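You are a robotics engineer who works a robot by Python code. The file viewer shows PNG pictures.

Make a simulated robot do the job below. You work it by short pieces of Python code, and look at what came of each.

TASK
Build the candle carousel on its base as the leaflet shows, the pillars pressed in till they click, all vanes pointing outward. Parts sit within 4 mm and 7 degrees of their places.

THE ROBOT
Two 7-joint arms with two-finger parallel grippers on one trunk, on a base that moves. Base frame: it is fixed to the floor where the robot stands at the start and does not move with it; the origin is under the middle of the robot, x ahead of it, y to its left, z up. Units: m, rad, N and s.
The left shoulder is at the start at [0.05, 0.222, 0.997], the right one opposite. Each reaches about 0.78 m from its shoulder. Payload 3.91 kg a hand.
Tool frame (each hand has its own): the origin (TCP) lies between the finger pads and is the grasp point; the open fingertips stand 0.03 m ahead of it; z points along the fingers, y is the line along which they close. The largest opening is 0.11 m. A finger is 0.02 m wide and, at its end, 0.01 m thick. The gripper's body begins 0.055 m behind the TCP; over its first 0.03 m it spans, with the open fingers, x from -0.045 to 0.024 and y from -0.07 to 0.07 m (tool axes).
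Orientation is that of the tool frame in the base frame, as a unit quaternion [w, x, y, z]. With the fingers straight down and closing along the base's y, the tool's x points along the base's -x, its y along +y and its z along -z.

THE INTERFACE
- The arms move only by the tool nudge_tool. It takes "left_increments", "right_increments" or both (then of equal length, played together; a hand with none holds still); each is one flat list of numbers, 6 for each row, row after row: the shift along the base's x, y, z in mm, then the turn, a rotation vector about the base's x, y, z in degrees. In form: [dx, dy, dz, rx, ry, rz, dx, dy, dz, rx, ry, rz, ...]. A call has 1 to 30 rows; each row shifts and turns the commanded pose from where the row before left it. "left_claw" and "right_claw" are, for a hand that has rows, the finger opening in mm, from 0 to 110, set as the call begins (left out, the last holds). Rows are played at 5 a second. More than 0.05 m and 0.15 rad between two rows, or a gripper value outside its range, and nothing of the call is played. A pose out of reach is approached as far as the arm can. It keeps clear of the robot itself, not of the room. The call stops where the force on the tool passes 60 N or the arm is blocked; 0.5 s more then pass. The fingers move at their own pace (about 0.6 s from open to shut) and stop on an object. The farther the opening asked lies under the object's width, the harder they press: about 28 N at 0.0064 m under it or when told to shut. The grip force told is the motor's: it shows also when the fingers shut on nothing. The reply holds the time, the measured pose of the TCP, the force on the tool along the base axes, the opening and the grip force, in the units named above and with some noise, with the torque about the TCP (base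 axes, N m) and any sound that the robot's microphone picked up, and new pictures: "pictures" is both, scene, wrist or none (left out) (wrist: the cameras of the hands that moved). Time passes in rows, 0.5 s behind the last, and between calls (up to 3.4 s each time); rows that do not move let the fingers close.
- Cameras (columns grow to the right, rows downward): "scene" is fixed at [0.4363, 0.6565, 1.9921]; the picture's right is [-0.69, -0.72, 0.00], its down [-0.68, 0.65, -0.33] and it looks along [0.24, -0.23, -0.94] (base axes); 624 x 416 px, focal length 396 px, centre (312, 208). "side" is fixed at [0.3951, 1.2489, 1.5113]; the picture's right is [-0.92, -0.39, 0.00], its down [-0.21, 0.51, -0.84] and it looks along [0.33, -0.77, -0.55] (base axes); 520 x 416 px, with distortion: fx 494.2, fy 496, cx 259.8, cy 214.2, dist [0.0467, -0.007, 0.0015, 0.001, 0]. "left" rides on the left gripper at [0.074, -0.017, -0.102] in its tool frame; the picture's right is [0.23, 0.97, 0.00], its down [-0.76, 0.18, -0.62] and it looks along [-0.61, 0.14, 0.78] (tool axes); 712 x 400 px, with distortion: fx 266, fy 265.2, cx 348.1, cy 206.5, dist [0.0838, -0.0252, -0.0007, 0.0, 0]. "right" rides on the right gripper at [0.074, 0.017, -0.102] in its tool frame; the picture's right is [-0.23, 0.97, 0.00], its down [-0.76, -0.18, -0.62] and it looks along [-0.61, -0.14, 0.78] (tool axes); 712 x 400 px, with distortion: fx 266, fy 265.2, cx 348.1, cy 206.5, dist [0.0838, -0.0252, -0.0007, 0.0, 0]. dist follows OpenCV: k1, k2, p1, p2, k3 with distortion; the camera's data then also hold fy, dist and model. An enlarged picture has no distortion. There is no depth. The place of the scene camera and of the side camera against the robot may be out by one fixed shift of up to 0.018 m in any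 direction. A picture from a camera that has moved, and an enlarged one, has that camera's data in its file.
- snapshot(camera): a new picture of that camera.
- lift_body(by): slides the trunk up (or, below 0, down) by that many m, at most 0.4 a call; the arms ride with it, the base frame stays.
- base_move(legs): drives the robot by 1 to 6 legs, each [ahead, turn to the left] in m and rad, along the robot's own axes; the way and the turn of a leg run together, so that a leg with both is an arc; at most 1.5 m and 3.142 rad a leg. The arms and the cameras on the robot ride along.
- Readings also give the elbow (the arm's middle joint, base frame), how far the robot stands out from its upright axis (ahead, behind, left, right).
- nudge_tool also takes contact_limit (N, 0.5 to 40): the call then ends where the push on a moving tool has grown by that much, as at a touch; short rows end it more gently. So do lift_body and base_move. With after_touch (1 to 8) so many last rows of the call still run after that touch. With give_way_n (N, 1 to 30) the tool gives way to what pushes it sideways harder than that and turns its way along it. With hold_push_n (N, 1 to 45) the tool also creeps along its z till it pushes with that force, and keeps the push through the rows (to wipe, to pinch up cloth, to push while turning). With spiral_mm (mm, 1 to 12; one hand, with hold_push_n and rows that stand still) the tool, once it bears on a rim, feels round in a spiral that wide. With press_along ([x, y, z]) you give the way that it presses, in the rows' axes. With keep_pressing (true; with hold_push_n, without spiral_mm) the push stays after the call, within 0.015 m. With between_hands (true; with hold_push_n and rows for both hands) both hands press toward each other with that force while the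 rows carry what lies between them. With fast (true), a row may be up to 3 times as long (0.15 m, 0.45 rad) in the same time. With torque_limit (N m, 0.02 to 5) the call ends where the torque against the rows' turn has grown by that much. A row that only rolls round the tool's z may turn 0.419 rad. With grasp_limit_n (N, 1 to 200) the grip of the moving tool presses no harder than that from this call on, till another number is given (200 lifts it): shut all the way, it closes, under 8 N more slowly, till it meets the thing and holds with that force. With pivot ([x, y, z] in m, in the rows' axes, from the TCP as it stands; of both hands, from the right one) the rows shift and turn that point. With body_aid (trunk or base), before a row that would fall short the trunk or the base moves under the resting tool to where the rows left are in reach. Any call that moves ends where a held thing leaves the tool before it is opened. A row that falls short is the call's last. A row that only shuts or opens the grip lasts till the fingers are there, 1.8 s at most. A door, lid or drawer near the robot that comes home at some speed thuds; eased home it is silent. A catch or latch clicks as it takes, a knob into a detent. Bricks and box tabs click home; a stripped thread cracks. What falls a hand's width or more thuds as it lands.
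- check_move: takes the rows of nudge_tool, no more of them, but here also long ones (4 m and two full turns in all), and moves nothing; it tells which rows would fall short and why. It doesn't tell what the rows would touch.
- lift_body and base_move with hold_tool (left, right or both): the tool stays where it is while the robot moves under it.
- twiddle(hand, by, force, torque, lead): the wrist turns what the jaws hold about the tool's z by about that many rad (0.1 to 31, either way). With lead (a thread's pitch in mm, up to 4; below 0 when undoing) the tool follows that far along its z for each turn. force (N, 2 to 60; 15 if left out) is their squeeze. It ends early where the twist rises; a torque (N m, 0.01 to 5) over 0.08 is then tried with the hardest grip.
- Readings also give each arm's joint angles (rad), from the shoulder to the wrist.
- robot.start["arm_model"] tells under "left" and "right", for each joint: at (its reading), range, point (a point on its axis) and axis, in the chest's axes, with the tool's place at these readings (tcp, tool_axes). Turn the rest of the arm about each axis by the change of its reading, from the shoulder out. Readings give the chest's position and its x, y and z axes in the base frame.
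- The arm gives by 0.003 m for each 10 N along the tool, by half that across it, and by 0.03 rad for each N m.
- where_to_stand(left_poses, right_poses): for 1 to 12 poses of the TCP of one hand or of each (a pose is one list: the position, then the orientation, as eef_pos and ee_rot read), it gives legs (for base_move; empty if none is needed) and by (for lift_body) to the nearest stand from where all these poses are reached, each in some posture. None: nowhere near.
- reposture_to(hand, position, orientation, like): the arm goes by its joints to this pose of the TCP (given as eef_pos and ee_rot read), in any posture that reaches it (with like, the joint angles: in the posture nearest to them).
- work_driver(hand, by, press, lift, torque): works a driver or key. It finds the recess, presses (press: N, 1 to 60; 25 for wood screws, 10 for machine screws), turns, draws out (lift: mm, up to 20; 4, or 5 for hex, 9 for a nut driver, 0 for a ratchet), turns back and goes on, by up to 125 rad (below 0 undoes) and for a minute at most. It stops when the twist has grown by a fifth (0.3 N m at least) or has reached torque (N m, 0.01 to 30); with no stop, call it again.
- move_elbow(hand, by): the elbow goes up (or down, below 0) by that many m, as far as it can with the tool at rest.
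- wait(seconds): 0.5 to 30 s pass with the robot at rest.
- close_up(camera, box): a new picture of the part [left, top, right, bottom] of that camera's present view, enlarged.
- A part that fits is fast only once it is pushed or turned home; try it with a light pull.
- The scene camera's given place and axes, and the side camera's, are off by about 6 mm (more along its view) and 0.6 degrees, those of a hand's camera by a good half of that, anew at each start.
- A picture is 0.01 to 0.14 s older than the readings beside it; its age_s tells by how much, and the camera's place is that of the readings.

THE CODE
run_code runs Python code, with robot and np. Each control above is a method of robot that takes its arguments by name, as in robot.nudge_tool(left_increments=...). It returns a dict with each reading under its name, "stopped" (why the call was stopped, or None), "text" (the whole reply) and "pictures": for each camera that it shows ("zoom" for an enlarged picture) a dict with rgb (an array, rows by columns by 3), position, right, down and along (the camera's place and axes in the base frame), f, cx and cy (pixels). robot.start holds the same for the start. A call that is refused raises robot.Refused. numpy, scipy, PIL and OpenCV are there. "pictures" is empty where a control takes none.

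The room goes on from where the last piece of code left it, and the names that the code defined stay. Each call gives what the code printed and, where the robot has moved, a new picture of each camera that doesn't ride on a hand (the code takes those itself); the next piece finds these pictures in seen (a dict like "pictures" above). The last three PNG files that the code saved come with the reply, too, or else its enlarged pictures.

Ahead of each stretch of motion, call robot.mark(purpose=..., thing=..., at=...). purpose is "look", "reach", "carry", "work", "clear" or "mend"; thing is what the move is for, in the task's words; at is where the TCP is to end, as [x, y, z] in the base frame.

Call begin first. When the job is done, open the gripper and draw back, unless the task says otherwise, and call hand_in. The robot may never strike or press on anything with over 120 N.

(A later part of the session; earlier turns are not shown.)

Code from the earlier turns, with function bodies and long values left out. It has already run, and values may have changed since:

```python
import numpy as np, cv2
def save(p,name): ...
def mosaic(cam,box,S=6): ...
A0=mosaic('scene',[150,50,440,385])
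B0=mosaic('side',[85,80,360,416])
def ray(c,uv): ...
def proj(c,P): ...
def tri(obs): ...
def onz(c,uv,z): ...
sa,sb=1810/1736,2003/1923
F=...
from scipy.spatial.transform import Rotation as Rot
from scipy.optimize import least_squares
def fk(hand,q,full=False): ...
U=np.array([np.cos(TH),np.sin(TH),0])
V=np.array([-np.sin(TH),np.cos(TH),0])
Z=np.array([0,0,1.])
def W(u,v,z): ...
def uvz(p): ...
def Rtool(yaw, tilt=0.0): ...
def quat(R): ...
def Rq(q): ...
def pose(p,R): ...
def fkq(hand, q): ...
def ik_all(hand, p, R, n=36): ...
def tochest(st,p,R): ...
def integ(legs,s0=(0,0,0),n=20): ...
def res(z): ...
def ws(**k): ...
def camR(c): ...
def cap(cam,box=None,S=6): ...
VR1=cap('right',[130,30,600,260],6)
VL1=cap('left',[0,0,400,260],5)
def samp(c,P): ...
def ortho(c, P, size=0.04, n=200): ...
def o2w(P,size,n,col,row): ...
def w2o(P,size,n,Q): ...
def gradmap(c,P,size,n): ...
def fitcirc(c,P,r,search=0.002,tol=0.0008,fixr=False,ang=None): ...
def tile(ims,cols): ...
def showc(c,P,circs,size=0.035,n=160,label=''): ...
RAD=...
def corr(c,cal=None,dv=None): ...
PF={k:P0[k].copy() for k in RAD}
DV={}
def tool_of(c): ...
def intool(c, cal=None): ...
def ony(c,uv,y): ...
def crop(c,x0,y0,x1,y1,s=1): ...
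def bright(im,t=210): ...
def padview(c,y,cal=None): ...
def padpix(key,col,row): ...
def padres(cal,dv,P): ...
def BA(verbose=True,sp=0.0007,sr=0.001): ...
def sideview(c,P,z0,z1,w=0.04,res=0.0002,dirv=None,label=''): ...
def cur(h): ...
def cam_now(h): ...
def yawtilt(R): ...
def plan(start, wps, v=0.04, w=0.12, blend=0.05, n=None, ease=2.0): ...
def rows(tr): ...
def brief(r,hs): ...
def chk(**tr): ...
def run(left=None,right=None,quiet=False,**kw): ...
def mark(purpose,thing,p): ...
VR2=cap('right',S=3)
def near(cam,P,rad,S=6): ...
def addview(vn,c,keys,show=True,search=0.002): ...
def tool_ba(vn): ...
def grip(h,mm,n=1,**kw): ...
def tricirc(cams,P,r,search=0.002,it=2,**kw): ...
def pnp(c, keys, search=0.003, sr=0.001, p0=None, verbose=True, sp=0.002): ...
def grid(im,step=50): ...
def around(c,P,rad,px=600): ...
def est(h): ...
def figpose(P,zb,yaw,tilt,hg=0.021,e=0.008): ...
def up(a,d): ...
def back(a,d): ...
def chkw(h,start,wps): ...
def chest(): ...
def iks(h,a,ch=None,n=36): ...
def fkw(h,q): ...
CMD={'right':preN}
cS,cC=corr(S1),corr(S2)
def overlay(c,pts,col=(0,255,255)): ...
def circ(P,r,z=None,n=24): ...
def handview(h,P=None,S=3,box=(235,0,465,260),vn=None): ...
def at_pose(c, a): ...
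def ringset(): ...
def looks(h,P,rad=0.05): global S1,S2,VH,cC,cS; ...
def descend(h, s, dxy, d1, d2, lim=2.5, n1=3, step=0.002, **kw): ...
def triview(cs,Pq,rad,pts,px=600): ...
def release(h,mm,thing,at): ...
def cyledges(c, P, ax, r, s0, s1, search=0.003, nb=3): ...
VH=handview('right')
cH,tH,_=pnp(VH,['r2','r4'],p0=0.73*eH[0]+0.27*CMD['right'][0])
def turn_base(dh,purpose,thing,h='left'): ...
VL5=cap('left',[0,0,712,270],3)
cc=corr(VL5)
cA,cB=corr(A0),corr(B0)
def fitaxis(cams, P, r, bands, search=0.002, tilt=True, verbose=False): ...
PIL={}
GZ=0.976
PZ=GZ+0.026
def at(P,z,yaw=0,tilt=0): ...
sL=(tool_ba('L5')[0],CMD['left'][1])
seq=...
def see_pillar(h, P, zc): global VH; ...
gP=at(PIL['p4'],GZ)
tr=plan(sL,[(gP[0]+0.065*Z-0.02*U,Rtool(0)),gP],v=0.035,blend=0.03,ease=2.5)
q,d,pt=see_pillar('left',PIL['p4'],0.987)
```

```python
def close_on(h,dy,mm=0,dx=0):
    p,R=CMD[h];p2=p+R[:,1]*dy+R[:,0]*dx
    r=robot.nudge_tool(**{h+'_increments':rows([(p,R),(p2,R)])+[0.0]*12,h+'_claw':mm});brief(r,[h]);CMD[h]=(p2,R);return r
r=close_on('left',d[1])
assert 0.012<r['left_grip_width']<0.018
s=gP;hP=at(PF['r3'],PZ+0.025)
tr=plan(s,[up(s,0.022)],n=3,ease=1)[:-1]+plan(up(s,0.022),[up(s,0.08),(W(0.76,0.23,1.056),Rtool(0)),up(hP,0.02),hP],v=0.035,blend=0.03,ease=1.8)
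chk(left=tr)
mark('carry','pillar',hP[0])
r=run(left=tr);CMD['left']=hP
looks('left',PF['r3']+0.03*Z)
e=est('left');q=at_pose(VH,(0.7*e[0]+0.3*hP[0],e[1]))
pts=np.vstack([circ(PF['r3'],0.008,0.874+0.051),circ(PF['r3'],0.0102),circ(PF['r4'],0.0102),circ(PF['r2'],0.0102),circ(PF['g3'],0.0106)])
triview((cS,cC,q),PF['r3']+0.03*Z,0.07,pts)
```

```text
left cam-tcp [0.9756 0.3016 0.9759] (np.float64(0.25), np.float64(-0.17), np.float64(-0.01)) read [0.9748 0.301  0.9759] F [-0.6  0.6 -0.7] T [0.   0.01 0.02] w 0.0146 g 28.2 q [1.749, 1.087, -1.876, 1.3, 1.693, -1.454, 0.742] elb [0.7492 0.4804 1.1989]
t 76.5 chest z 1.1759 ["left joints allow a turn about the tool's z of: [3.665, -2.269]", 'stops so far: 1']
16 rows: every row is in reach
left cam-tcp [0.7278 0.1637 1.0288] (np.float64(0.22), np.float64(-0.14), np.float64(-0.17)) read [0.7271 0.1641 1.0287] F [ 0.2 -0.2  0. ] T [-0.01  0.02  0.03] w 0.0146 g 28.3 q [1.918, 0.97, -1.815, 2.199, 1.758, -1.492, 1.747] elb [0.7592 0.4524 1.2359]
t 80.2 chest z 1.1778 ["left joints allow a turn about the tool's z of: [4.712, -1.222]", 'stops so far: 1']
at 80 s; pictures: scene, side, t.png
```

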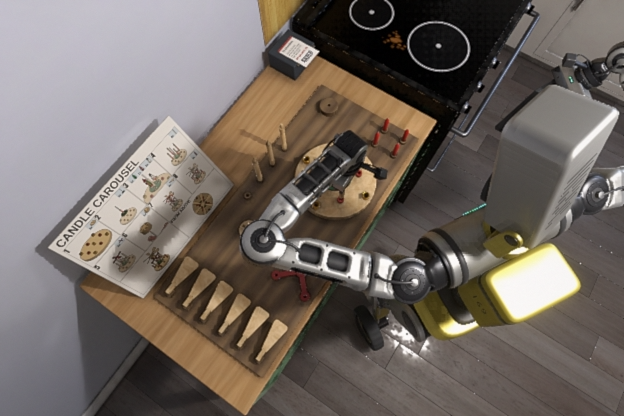

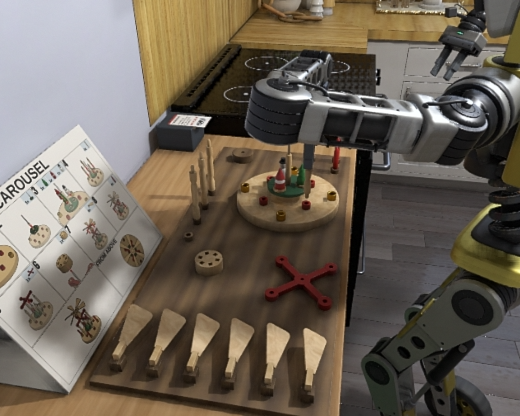

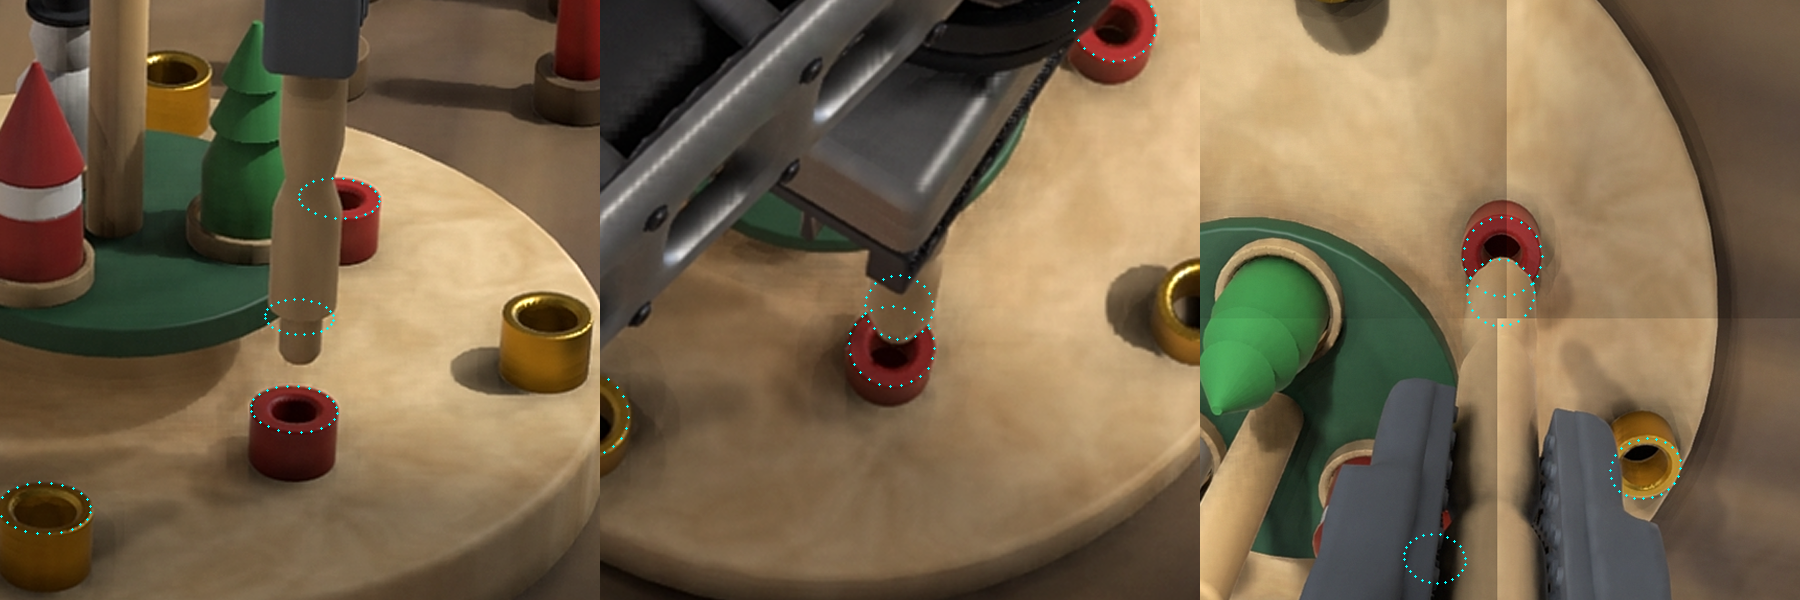

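```python
def pillar_offset(sock,zsh,keys,usescene=False):
    global cH,tH
    e=est('left');cH,tH,_=pnp(VH,keys,p0=0.7*e[0]+0.3*CMD['left'][0])
    P=np.array([PF[sock][0],PF[sock][1],zsh])
    Q,ax=fitaxis([cS,cH],P,0.008,{0:[(0.002,0.009),(0.009,0.016)],1:[(0.002,0.009),(0.009,0.016),(0.108,0.114),(0.114,0.120)]},verbose=True,search=0.0025)
    off=Q-0.012*ax-P;print('pin offset',np.round(uvz(off)[:2]*1000,2),'lean',np.round(np.degrees(uvz(ax)[:2]),2))
    pts=np.vstack([circ(Q,0.008),circ(Q+0.018*ax,0.008),circ(Q-0.011*ax,0.005),circ(PF[sock],0.0102)])
    triview((cS,cH),P,0.035,pts,420)
    return np.array([off[0],off[1],0]),ax
off,ax=pillar_offset('r3',0.926,['r3','r2','g3'])
```

```text
pnp [ 0.1  0.5  0.4  0.5 -0.  -1. ] res mm [0.09 0.17 0.13] tcp [0.7276 0.1643 1.0284] (np.float64(0.16), np.float64(-0.14), np.float64(-0.14))
  res [ 0.   -0.   -0.01  0.01 -0.11  0.11] r [7.95 7.95 7.98 7.9  7.98 7.6 ]
pin offset [-0.36  0.53] lean [-0.09  0.44]
at 80 s; pictures: t.png
```

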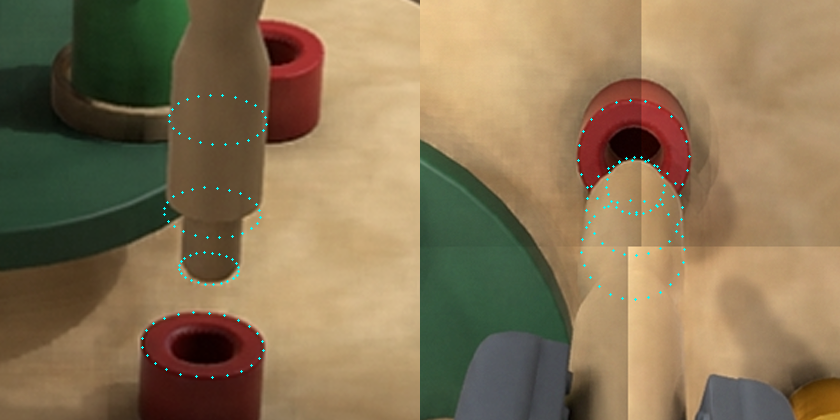

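```python
mark('carry','pillar',at(PF['r3'],PZ)[0])
s=(tH[0],CMD['left'][1])
r=descend('left',s,-off,0.016,0.034,lim=6,step=0.003)
print(uvz(CMD['left'][0]),'went',(s[0][2]-CMD['left'][0][2])*1000)
looks(None,PF['r3']+0.02*Z)
triview((cS,cC),PF['r3']+0.01*Z,0.03,circ(PF['r3'],0.0102),420)
```

```text
left cam-tcp [0.7274 0.1645 1.0007] (np.float64(0.15), np.float64(-0.11), np.float64(-0.08)) read [0.7279 0.1633 1.0009] F [ 1.1 -0.5  1.9] T [-0.01  0.    0.02] w 0.0146 g 28.1 q [1.85, 0.969, -1.847, 2.206, 1.674, -1.442, 1.759] elb [0.7605 0.4479 1.2227]
t 82.7 chest z 1.1777 ["left joints allow a turn about the tool's z of: [4.712, -1.222]", 'heard: snap', 'stops so far: 1', "stopped in row 10 (left hand): the force on the tool changed by as much as was asked; the commanded pose now lies on the row's line, as far along as the tool got"]
[0.7279 0.1638 1.0002] went 28.16799188339436
at 83 s; pictures: scene, side, t.png
```

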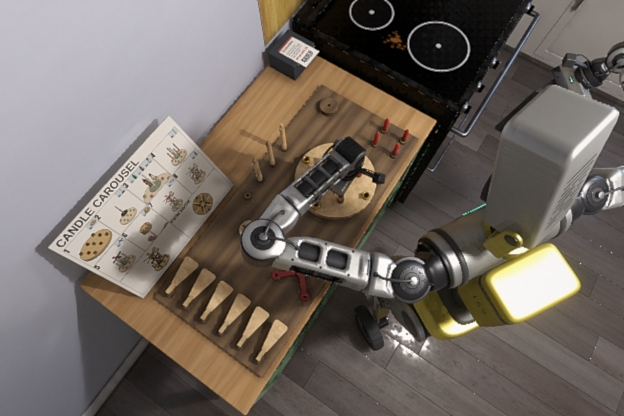

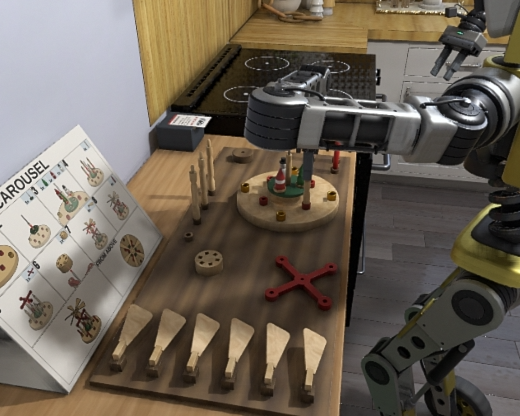

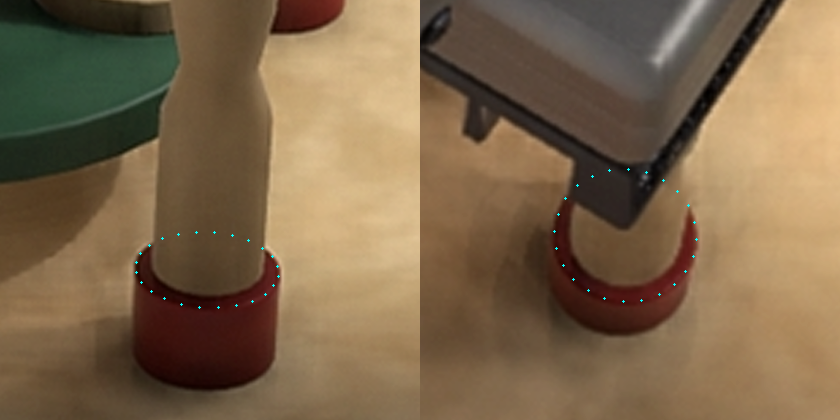

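```python
def tug(h,mm,thing):
    p,R=CMD[h];mark('work',thing,p+mm*0.001*Z)
    r=robot.nudge_tool(**{h+'_increments':[0,0,mm/2,0,0,0]*2+[0.0]*18});brief(r,[h]);CMD[h]=(p+mm*0.001*Z,R);return r
r=tug('left',1.8,'pillar')
looks(None,PF['r3']+0.02*Z)
triview((cS,cC),PF['r3']+0.01*Z,0.03,circ(PF['r3'],0.0102),420)
```

```text
left cam-tcp [0.7278 0.1647 1.0007] (np.float64(0.13), np.float64(-0.22), np.float64(-0.08)) read [0.7283 0.1635 1.0009] F [-0.7 -0.3 -6.7] T [-0.03  0.02 -0.02] w 0.0146 g 27.8 q [1.85, 0.969, -1.845, 2.206, 1.676, -1.443, 1.758] elb [0.7624 0.446  1.2241]
t 83.8 chest z 1.1777 ["left joints allow a turn about the tool's z of: [4.712, -1.222]", 'stops so far: 1']
at 84 s; pictures: scene, side, t.png
```

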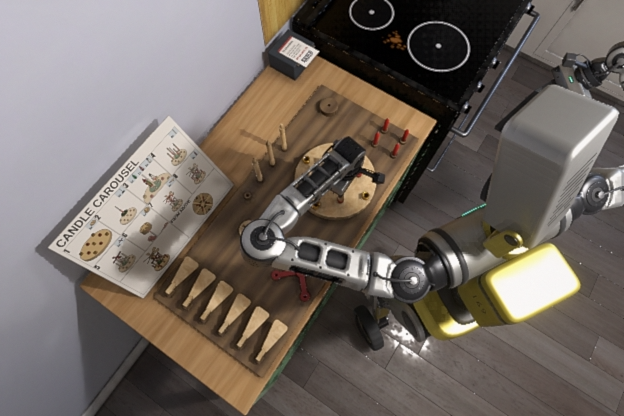

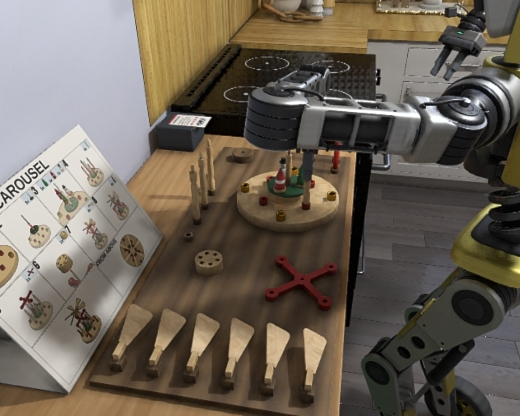

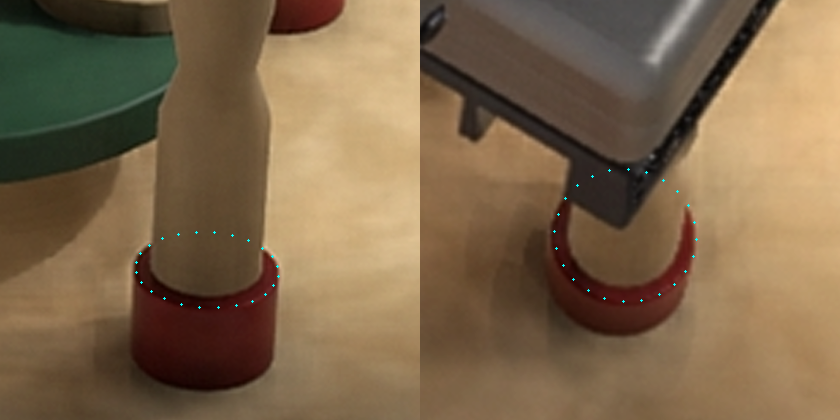

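```python
def fetch_pillar(k,via):
    global gP,q,d,pt
    s=CMD['left'];gP=at(PIL[k]+0.0006*V,GZ)
    tr=plan(s,[(np.array([*s[0][:2],1.095]),s[1])]+via+[(gP[0]+0.075*Z-0.015*U,Rtool(0)),gP],v=0.04,blend=0.028,ease=2.2);chk(left=tr)
    release('left',34,'pillar',np.array([*s[0][:2],1.095]))
    mark('reach','pillar',gP[0])
    r=run(left=tr);CMD['left']=gP
    q,d,pt=see_pillar('left',PIL[k],0.987)
def base_check(keys):
    for k in keys:
        Q,e=tricirc([cS,cC],PF[k],RAD[k]);print(k,np.round(uvz(Q-PF[k])*1000,2),e)
fetch_pillar('p3',[(W(0.80,0.21,1.10),Rtool(0))])
looks(None,PF['ctr']+0.02*Z,0.12)
o=[overlay(around(q,PIL['p3'],0.09,500),np.vstack([circ(PIL['p3'],0.008,0.9965),circ(PIL['p3'],0.008,0.874)]))]+[bright(around(c,PF['ctr']+0.04*Z,0.13,500)['rgb']) for c in(cS,cC)]
save(tile(o,3),'t.png')
base_check(['g2','g3','r2'])
```

```text
13 rows: every row is in reach
opened 0.0338 None
left cam-tcp [0.9722 0.237  0.9736] (np.float64(0.12), np.float64(-0.34), np.float64(0.06)) read [0.9731 0.2356 0.9741] F [ 0.3  0.3 -1.2] T [-0.01 -0.03 -0.02] w 0.0338 g 0.0 q [1.686, 0.935, -1.819, 1.248, 1.688, -1.45, 0.845] elb [0.7711 0.4367 1.1982]
t 87.8 chest z 1.1803 ["left joints allow a turn about the tool's z of: [3.84, -2.094]", 'stops so far: 1']
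pillar in tool [ -0.41  -0.21 -12.29] r 7.95
g2 [ 0.26  0.42 -0.18] [0.04 0.04]
g3 [ 0.22  0.28 -0.17] [0.2 0.2]
r2 [-0.19  0.3  -0.13] [0.08 0.08]
at 88 s; pictures: scene, side, t.png
```

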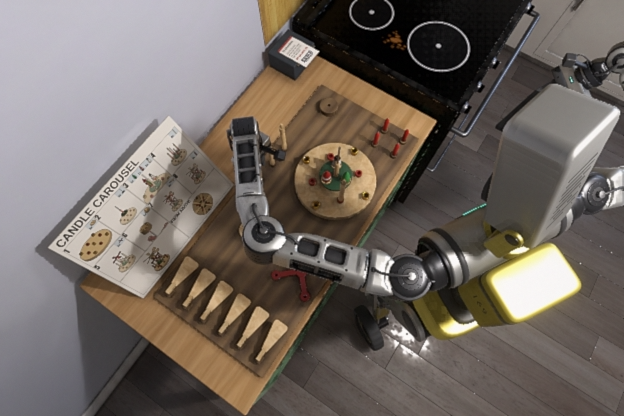

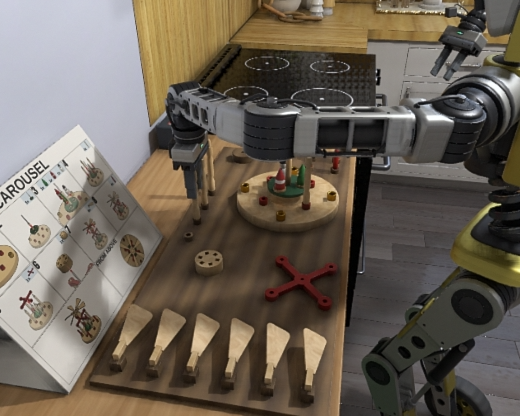

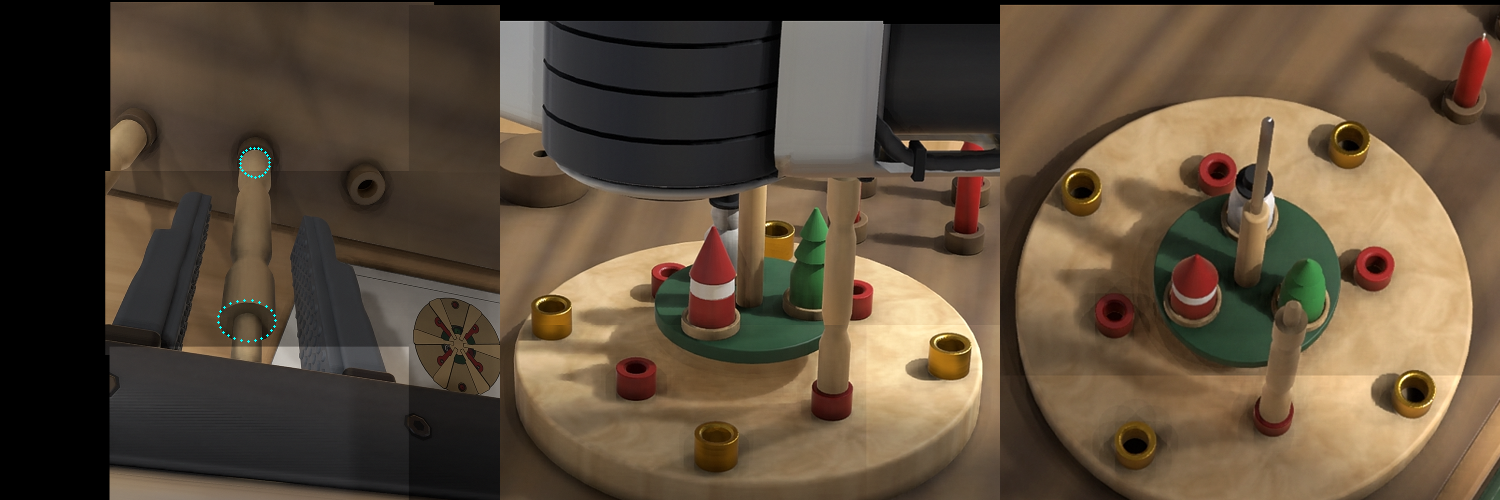

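```python
PF0={k:v.copy() for k,v in PF.items()}
BK=['r1','r2','r3','r4','g1','g2','g3','g4','ctr']
def update_base(views,verbose=True):
    # views: list of (camera, keys)
    ob=[]
    for c,keys in views:
        for k in keys:
            try: Q,r_,e=fitcirc(c,PF[k],RAD[k],search=0.002)
            except Exception as ex: continue
            if abs(r_-RAD[k])<0.0005: ob.append((k,Q))
    c0=PF0['ctr']
    def tf(x,P):
        ca,sa_=np.cos(x[2]),np.sin(x[2]);d=P-c0;return c0+np.array([ca*d[0]-sa_*d[1]+x[0],sa_*d[0]+ca*d[1]+x[1],d[2]])
    s=least_squares(lambda x:np.concatenate([(tf(x,PF0[k])-Q)[:2]/0.00015 for k,Q in ob]),np.zeros(3),loss='cauchy',x_scale=0.001)
    for k in BK: PF[k]=tf(s.x,PF0[k])
    if verbose: print('base shift',np.round(uvz([*s.x[:2],0])[:2]*1000,2),'turn',round(np.degrees(s.x[2]),2),'res',{k:round(float(np.abs(e).max()*0.15),2) for (k,Q),e in zip(ob,s.fun.reshape(-1,2))})
update_base([(cC,['g1','g2','g3','g4','r2','r4'])])
def carry_pillar(sock,via):
    global hP
    r=close_on('left',d[1] if abs(d[1])>0.0004 else 0)
    assert 0.012<r['left_grip_width']<0.018
    s=CMD['left'];hP=at(PF[sock],PZ+0.023)
    tr=plan(s,[up(s,0.022)],n=3,ease=1)[:-1]+plan(up(s,0.022),[up(s,0.08)]+via+[up(hP,0.025),hP],v=0.035,blend=0.03,ease=1.8)
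    chk(left=tr);mark('carry','pillar',hP[0])
    r=run(left=tr);CMD['left']=hP
    looks('left',PF[sock]+0.03*Z)
carry_pillar('r4',[(W(0.87,0.185,1.056),Rtool(0))])
e=est('left');q=at_pose(VH,(0.7*e[0]+0.3*hP[0],e[1]))
pts=np.vstack([circ(PF['r4'],0.008,0.874+0.051)]+[circ(PF[k],RAD[k]) for k in BK[:8]])
triview((cS,q),PF['r4']+0.02*Z,0.11,pts,500)
```

```text
base shift [0.08 0.24] turn -0.12 res {'g1': 0.09, 'g2': 0.2, 'g3': 0.34, 'g4': 0.01, 'r2': 0.1, 'r4': 0.07}
left cam-tcp [0.9739 0.2358 0.974 ] (np.float64(0.08), np.float64(0.13), np.float64(-0.36)) read [0.973  0.236  0.9742] F [-0.5  0.   0. ] T [0.01 0.01 0.  ] w 0.0146 g 28.3 q [1.686, 0.942, -1.817, 1.257, 1.686, -1.442, 0.846] elb [0.7675 0.4375 1.1949]
t 88.8 chest z 1.1803 ["left joints allow a turn about the tool's z of: [3.84, -2.094]", 'stops so far: 1']
12 rows: every row is in reach
left cam-tcp [0.8284 0.1649 1.0253] (np.float64(0.11), np.float64(0.04), np.float64(-0.35)) read [0.8284 0.1646 1.0252] F [-0.4 -0.5 -0.6] T [ 0.01 -0.01 -0.03] w 0.0146 g 28.0 q [1.843, 0.962, -1.803, 1.843, 1.719, -1.517, 1.408] elb [0.761  0.4466 1.2249]
t 91.6 chest z 1.1795 ["left joints allow a turn about the tool's z of: [4.363, -1.571]", 'stops so far: 1']
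at 92 s; pictures: scene, side, t.png
```

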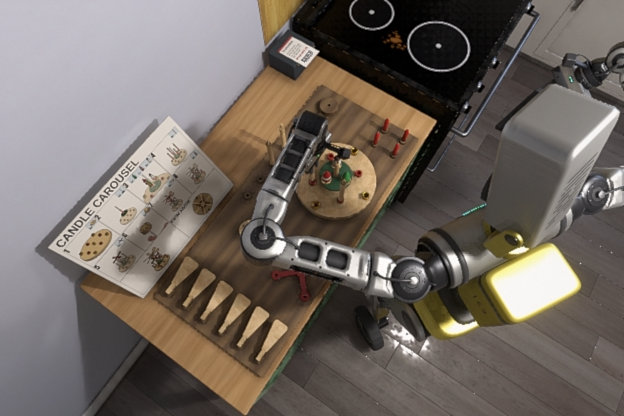

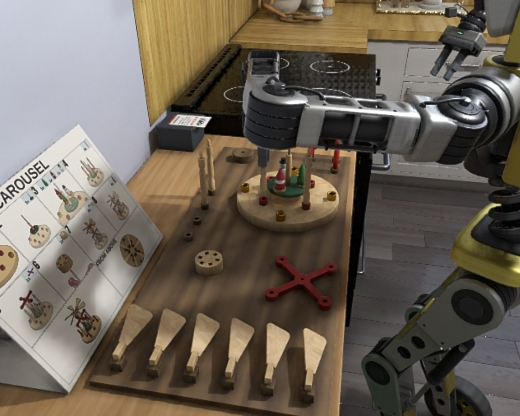

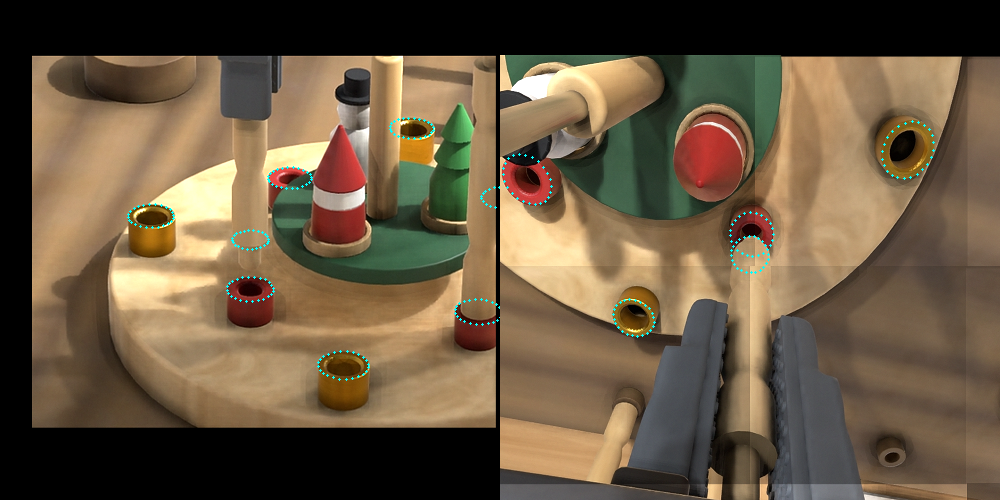

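```python
def fitaxis2(obs,P,search=0.002,st=0.01,verbose=True):
    # obs: (camera, radius, s0, s1)
    P=np.array(P,float);ax=Z.copy()
    for it in range(2):
        A=[];b=[];rr=[]
        for c,r,s0,s1 in obs:
            Q,hw,off,D,e=cyledges(c,P,ax,r,s0,s1,search=search if it==0 else 0.001,nb=1)[0]
            s=(s0+s1)/2;A.append([e[0],e[1],e[0]*s,e[1]*s]);b.append(off);rr.append(hw)
        A=np.array(A);b=np.array(b);t0=ax[:2]/ax[2]
        f=lambda x:np.r_[(A@x-b)/0.00012,(t0+x[2:])/st,x[:2]/0.005]
        s_=least_squares(f,np.zeros(4),loss='soft_l1',x_scale=0.001);x=s_.x
        P[:2]+=x[:2];ax=np.r_[t0+x[2:],1];ax/=np.linalg.norm(ax)
    if verbose: print('  res',np.round(s_.fun[:len(b)]*0.12,2),'r',np.round(np.array(rr)*1000,2))
    return P,ax
def pillar_offset(sock,keys,extra=lambda:[],side=True):
    global cH,tH
    e=est('left');cH,tH,_=pnp(VH,keys,p0=0.7*e[0]+0.3*CMD['left'][0])
    P=np.array([PF[sock][0],PF[sock][1],tH[0][2]-0.1005])
    ob=[(cH,0.008,0.002,0.009),(cH,0.008,0.009,0.016),(cH,0.0073,0.05,0.06),(cH,0.008,0.105,0.112)]+extra()
    if side: ob+=[(cS,0.008,0.002,0.009),(cS,0.008,0.009,0.016),(cS,0.005,-0.009,-0.004),(cS,0.0073,0.044,0.056)]
    Q,ax=fitaxis2(ob,P,search=0.0025)
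    off=Q-0.012*ax-P;print('pin offset',np.round(uvz(off)[:2]*1000,2),'lean',np.round(np.degrees(uvz(ax)[:2]),2))
    pts=np.vstack([circ(Q,0.008),circ(Q+0.018*ax,0.008),circ(Q+0.05*ax,0.0073),circ(Q+0.122*ax,0.008),circ(Q-0.011*ax,0.005),circ(PF[sock],0.0102)])
    triview((cS,cC,cH),P+0.015*Z,0.05,pts,480)
    return np.array([off[0],off[1],0]),ax
off,ax=pillar_offset('r4',['r4','g3','g4'])
```

```text
pnp [-0.   0.3 -0.3  0.1  0.2 -0.8] res mm [0.1  0.17 0.05] tcp [0.8288 0.1644 1.0247] (np.float64(0.06), np.float64(0.03), np.float64(-0.34))
  res [ 0.07 -0.03 -0.1   0.06 -0.23 -0.01  0.15  0.03] r [7.95 7.95 7.14 7.68 7.77 8.   5.1  7.5 ]
pin offset [0.06 0.65] lean [-0.06  0.88]
at 92 s; pictures: t.png
```

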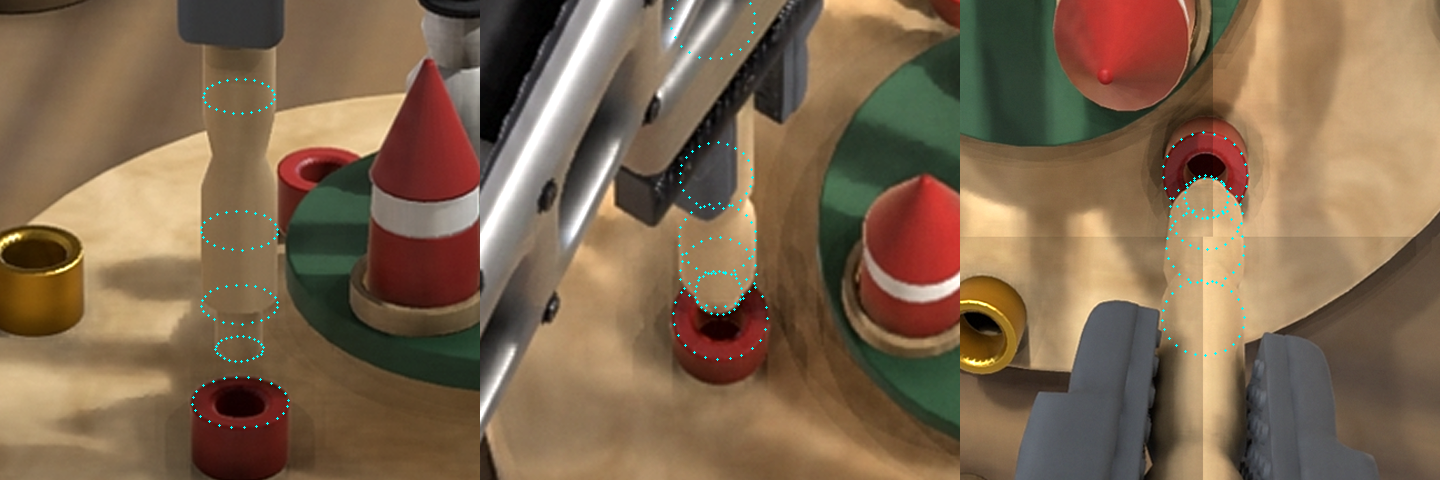

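```python
def press_pillar(sock,off,ax,k=0.7):
    s=(tH[0],CMD['left'][1]);rv=np.cross(ax,Z)*k;dR=Rot.from_rotvec(rv).as_matrix()
    piv=tH[0]-0.1125*ax;p1=piv+dR@(tH[0]-piv)-off;R1=dR@s[1]
    mark('work','pillar (press in till it clicks)',np.array([*p1[:2],0.9995]))
    a=(p1-0.005*Z,R1);tr=[s,a]+plan(a,[up(a,-0.010)],n=2,ease=.5)[1:]+plan(up(a,-0.010),[up(a,-0.031)],n=7,ease=.5)[1:]
    r=run(left=tr,contact_limit=8)
    z=est('left')[0][2];CMD['left']=(np.array([*p1[:2],z]),R1);print('went',round((s[0][2]-z)*1000,1))
    return r
r=press_pillar('r4',off,ax)
if 'snap' in r['text']:
    fz=r['left_ft_force'][2];r=tug('left',float(np.clip((fz+3.5)/4.7,0.8,2.5)),'pillar')
looks(None,PF['r4']+0.02*Z)
triview((cS,cC),PF['r4']+0.01*Z,0.03,circ(PF['r4'],0.0102),360)
```

```text
left cam-tcp [0.8292 0.1618 0.9988] (np.float64(0.14), np.float64(-0.06), np.float64(0.44)) read [0.8277 0.1622 0.9984] F [-2.1  1.9  1.6] T [-0.09  0.02 -0.02] w 0.0146 g 28.0 q [1.787, 0.946, -1.819, 1.838, 1.674, -1.477, 1.421] elb [0.7655 0.4416 1.2153]
t 93.9 chest z 1.1795 ["left joints allow a turn about the tool's z of: [4.363, -1.571]", 'heard: snap', 'stops so far: 1', "stopped in row 9 (left hand): the force on the tool changed by as much as was asked; the commanded pose now lies on the row's line, as far along as the tool got"]
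went 26.2
left cam-tcp [0.829  0.1617 0.9988] (np.float64(0.14), np.float64(-0.0), np.float64(0.46)) read [0.8276 0.1621 0.9984] F [ 0.4  2.8 -0.7] T [-0.13 -0.05 -0.01] w 0.0146 g 28.3 q [1.787, 0.946, -1.819, 1.84, 1.672, -1.477, 1.422] elb [0.7651 0.4434 1.2166]
t 95.0 chest z 1.1795 ["left joints allow a turn about the tool's z of: [4.363, -1.571]", 'stops so far: 1']
at 95 s; pictures: scene, side, t.png
```

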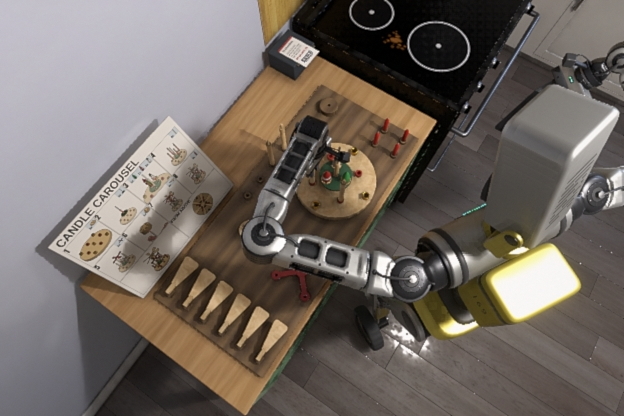

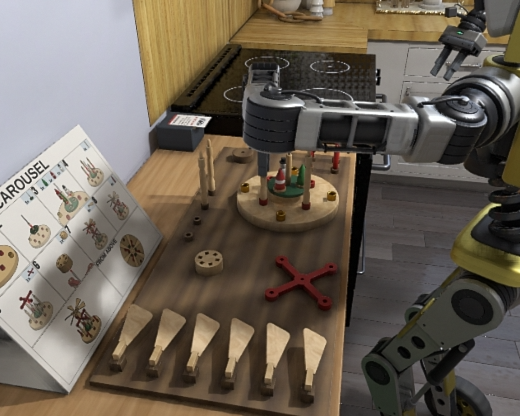

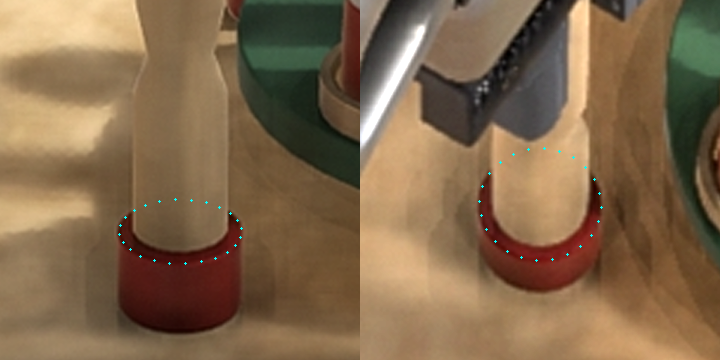

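```python
Pq=np.array([PF['r4'][0],PF['r4'][1],tH[0][2]-0.1005])+off+0.012*np.array([ax[0],ax[1],0])
for dz in(0,0.001):
    Q,r_,e=fitcirc(cH,Pq+dz*Z,0.008,search=0.0015,fixr=True,ang=np.arange(115,246,3));print('bottom arc',dz,np.round(uvz(Q-Pq)*1000,2))
Q,r_,e=fitcirc(cH,Pq+0.122*ax,0.008,search=0.002,fixr=True,ang=np.arange(125,236,3));print('top arc',np.round(uvz(Q-Pq-0.122*ax)*1000,2))
r=tug('left',0.9,'pillar')
assert r['left_ft_force'][2]<-2
fetch_pillar('p1',[(W(0.88,0.145,1.10),Rtool(0))])
looks(None,PF['ctr']+0.02*Z,0.12)
o=[overlay(around(q,PIL['p1'],0.09,450),np.vstack([circ(PIL['p1'],0.008,0.9965),circ(PIL['p1'],0.008,0.874)]))]+[bright(around(c,PF['ctr']+0.04*Z,0.13,450)['rgb']) for c in(cS,cC)]
save(tile(o,3),'t.png')
update_base([(cC,['g1','g2','g3','r2','r1']),(cS,['g2','g3','g4'])])
```

```text
bottom arc 0 [0.9  0.23 0.  ]
bottom arc 0.001 [0.59 0.18 1.  ]
top arc [ 1.08 -0.67  0.  ]
left cam-tcp [0.8293 0.1616 0.9993] (np.float64(0.02), np.float64(-0.02), np.float64(0.29)) read [0.828  0.162  0.9989] F [ 0.   2.5 -4.7] T [-0.11 -0.07 -0.01] w 0.0146 g 28.0 q [1.787, 0.944, -1.819, 1.838, 1.672, -1.477, 1.419] elb [0.7651 0.4434 1.2166]
t 96.1 chest z 1.1795 ["left joints allow a turn about the tool's z of: [4.363, -1.571]", 'stops so far: 1']
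11 rows: every row is in reach
opened 0.0335 None
left cam-tcp [0.9717 0.1063 0.976 ] (np.float64(0.13), np.float64(-0.01), np.float64(-0.23)) read [0.97   0.1064 0.9756] F [-0.   0.3 -0.1] T [-0.06 -0.02  0.01] w 0.0335 g 0.1 q [1.634, 0.555, -1.761, 0.951, 1.709, -1.473, 0.932] elb [0.7836 0.3258 1.1912]
t 99.7 chest z 1.1772 ["left joints allow a turn about the tool's z of: [3.84, -2.094]", 'stops so far: 1']
pillar in tool [ -1.08   0.31 -11.22] r 7.98
base shift [ 0.9  -0.11] turn -0.51 res {'g1': 0.08, 'g2': 0.18, 'g3': 0.13, 'r2': 0.02, 'r1': 0.04, 'g4': 0.11}
at 100 s; pictures: scene, side, t.png
```

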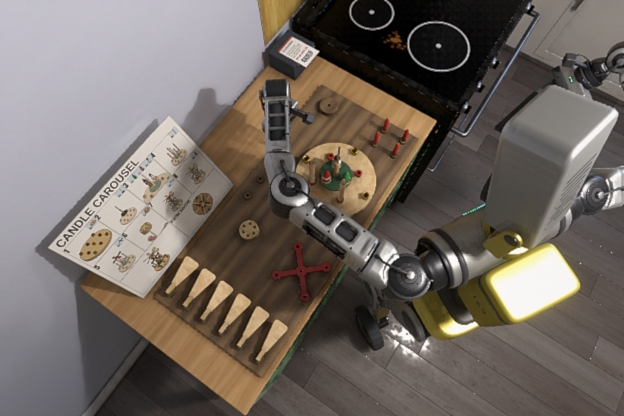

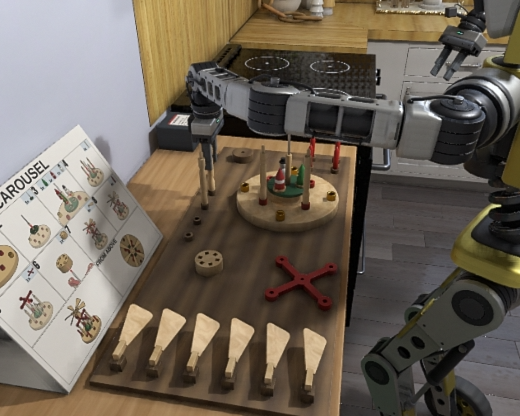

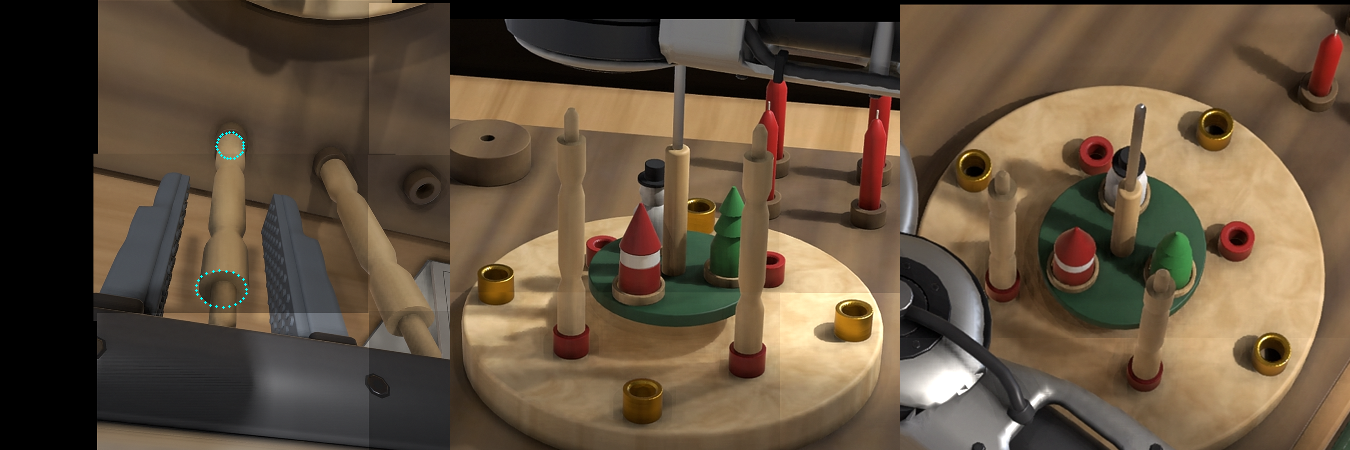

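```python
carry_pillar('r2',[(W(0.85,0.03,1.058),Rtool(0)),(W(0.76,0.025,1.058),Rtool(0))])
e=est('left');q=at_pose(VH,(0.7*e[0]+0.3*hP[0],e[1]))
pts=np.vstack([circ(PF['r2'],0.008,0.874+0.051)]+[circ(PF[k],RAD[k]) for k in BK[:8]])
triview((cS,cC,q),PF['r2']+0.02*Z,0.09,pts,480)
```

```text
left cam-tcp [0.971  0.1051 0.976 ] (np.float64(0.02), np.float64(-0.03), np.float64(-0.16)) read [0.97   0.1069 0.9756] F [ 0.1 -0.4  0.4] T [-0.05 -0.05  0.  ] w 0.0149 g 28.3 q [1.634, 0.557, -1.761, 0.953, 1.707, -1.473, 0.934] elb [0.7822 0.325  1.1907]
t 100.7 chest z 1.1772 ["left joints allow a turn about the tool's z of: [3.84, -2.094]", 'stops so far: 1']
16 rows: every row is in reach
left cam-tcp [0.7264 0.0616 1.0253] (np.float64(0.1), np.float64(0.02), np.float64(-0.13)) read [0.7247 0.0613 1.026 ] F [-0.5 -0.1 -0.4] T [ 0.01 -0.    0.  ] w 0.0149 g 27.7 q [1.833, 0.611, -1.752, 1.916, 1.761, -1.47, 1.826] elb [0.7786 0.3451 1.2431]
t 104.2 chest z 1.1775 ["left joints allow a turn about the tool's z of: [4.712, -1.222]", 'stops so far: 1']
at 104 s; pictures: scene, side, t.png
```

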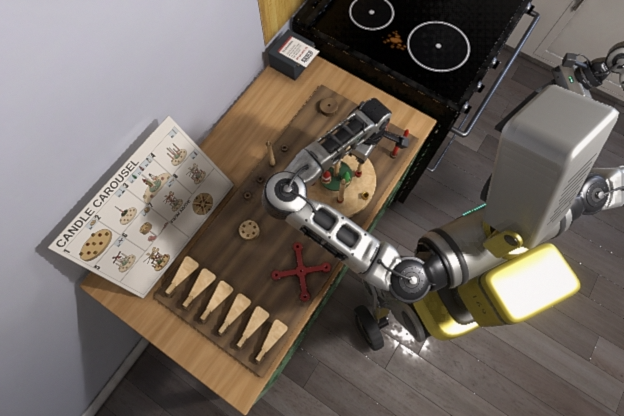

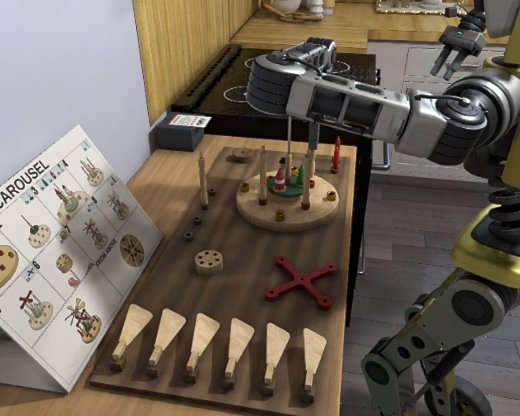

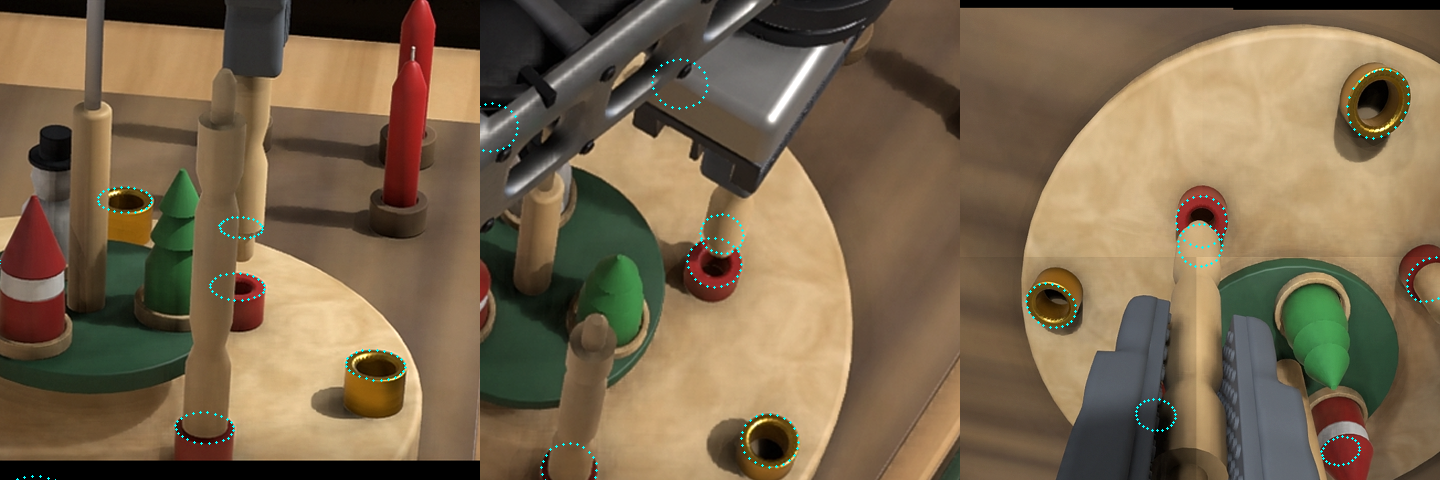

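```python
off,ax=pillar_offset('r2',['r2','g1','g2'],extra=lambda:[(cC,0.008,0.002,0.009),(cC,0.008,0.009,0.016)],side=False)
Pq=np.array([PF['r2'][0],PF['r2'][1],tH[0][2]-0.1005])+off+0.012*np.array([ax[0],ax[1],0])
Q,r_,e=fitcirc(cH,Pq+0.003*Z,0.008,search=0.0015,fixr=True,ang=np.arange(115,246,3));print('bottom arc',np.round(uvz(Q-Pq)*1000,2))
print('tool axis at pin',uvz(tH[0]+0.112*tH[1][:,2]-PF['r2'])*1000)
```

```text
pnp [ 0.2 -0.2 -0.1 -0.1 -0.1  0.8] res mm [0.09 0.07 0.15] tcp [0.7261 0.0614 1.0254] (np.float64(0.15), np.float64(0.03), np.float64(-0.13))
  res [-0.05 -0.03  0.37 -0.05  0.07 -0.07] r [7.73 7.81 7.17 7.66 7.65 7.8 ]
pin offset [ 0.12 -1.27] lean [-0.27  0.4 ]
bottom arc [-0.87  0.11  3.  ]
tool axis at pin [-0.993  -0.8992 13.8349]
at 104 s; pictures: t.png
```

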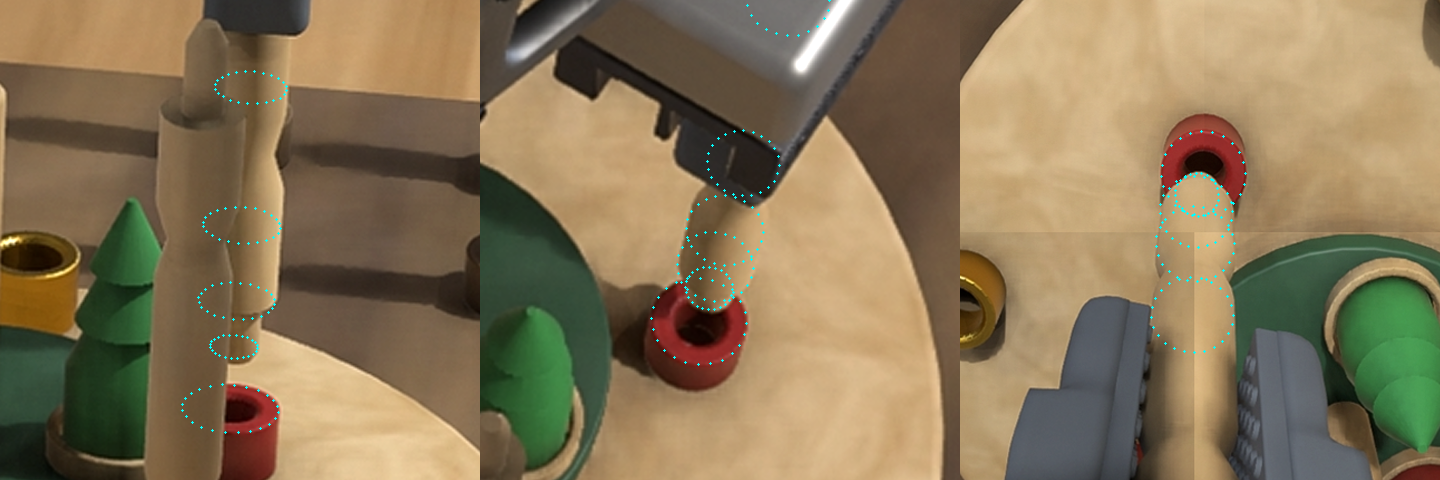

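```python
r=press_pillar('r2',W(-0.00045,-0.0012,0),ax,k=0)
if 'snap' in r['text']:
    fz=r['left_ft_force'][2];r=tug('left',float(np.clip((fz+4)/4.0,0.8,2.5)),'pillar')
looks(None,PF['r2']+0.02*Z)
triview((cS,cC),PF['r2']+0.01*Z,0.03,circ(PF['r2'],0.0102),360)
```

```text
left cam-tcp [0.7272 0.0628 1.0001] (np.float64(0.08), np.float64(0.04), np.float64(-0.08)) read [0.727  0.062  0.9994] F [-1.5  2.3  1.6] T [ 0.05 -0.06 -0.01] w 0.0149 g 27.9 q [1.78, 0.609, -1.778, 1.918, 1.703, -1.431, 1.831] elb [0.7811 0.3427 1.2279]
t 106.5 chest z 1.1774 ["left joints allow a turn about the tool's z of: [4.712, -1.222]", 'heard: snap', 'stops so far: 1', "stopped in row 9 (left hand): the force on the tool changed by as much as was asked; the commanded pose now lies on the row's line, as far along as the tool got"]
went 25.7
left cam-tcp [0.7271 0.0628 1.0001] (np.float64(0.1), np.float64(0.03), np.float64(-0.08)) read [0.7271 0.062  0.9994] F [-2.4  1.6 -0.5] T [-0.01 -0.06 -0.02] w 0.0149 g 28.5 q [1.78, 0.611, -1.778, 1.92, 1.702, -1.431, 1.831] elb [0.7811 0.3427 1.2279]
t 107.6 chest z 1.1775 ["left joints allow a turn about the tool's z of: [4.712, -1.222]", 'stops so far: 1']
at 108 s; pictures: scene, side, t.png
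```

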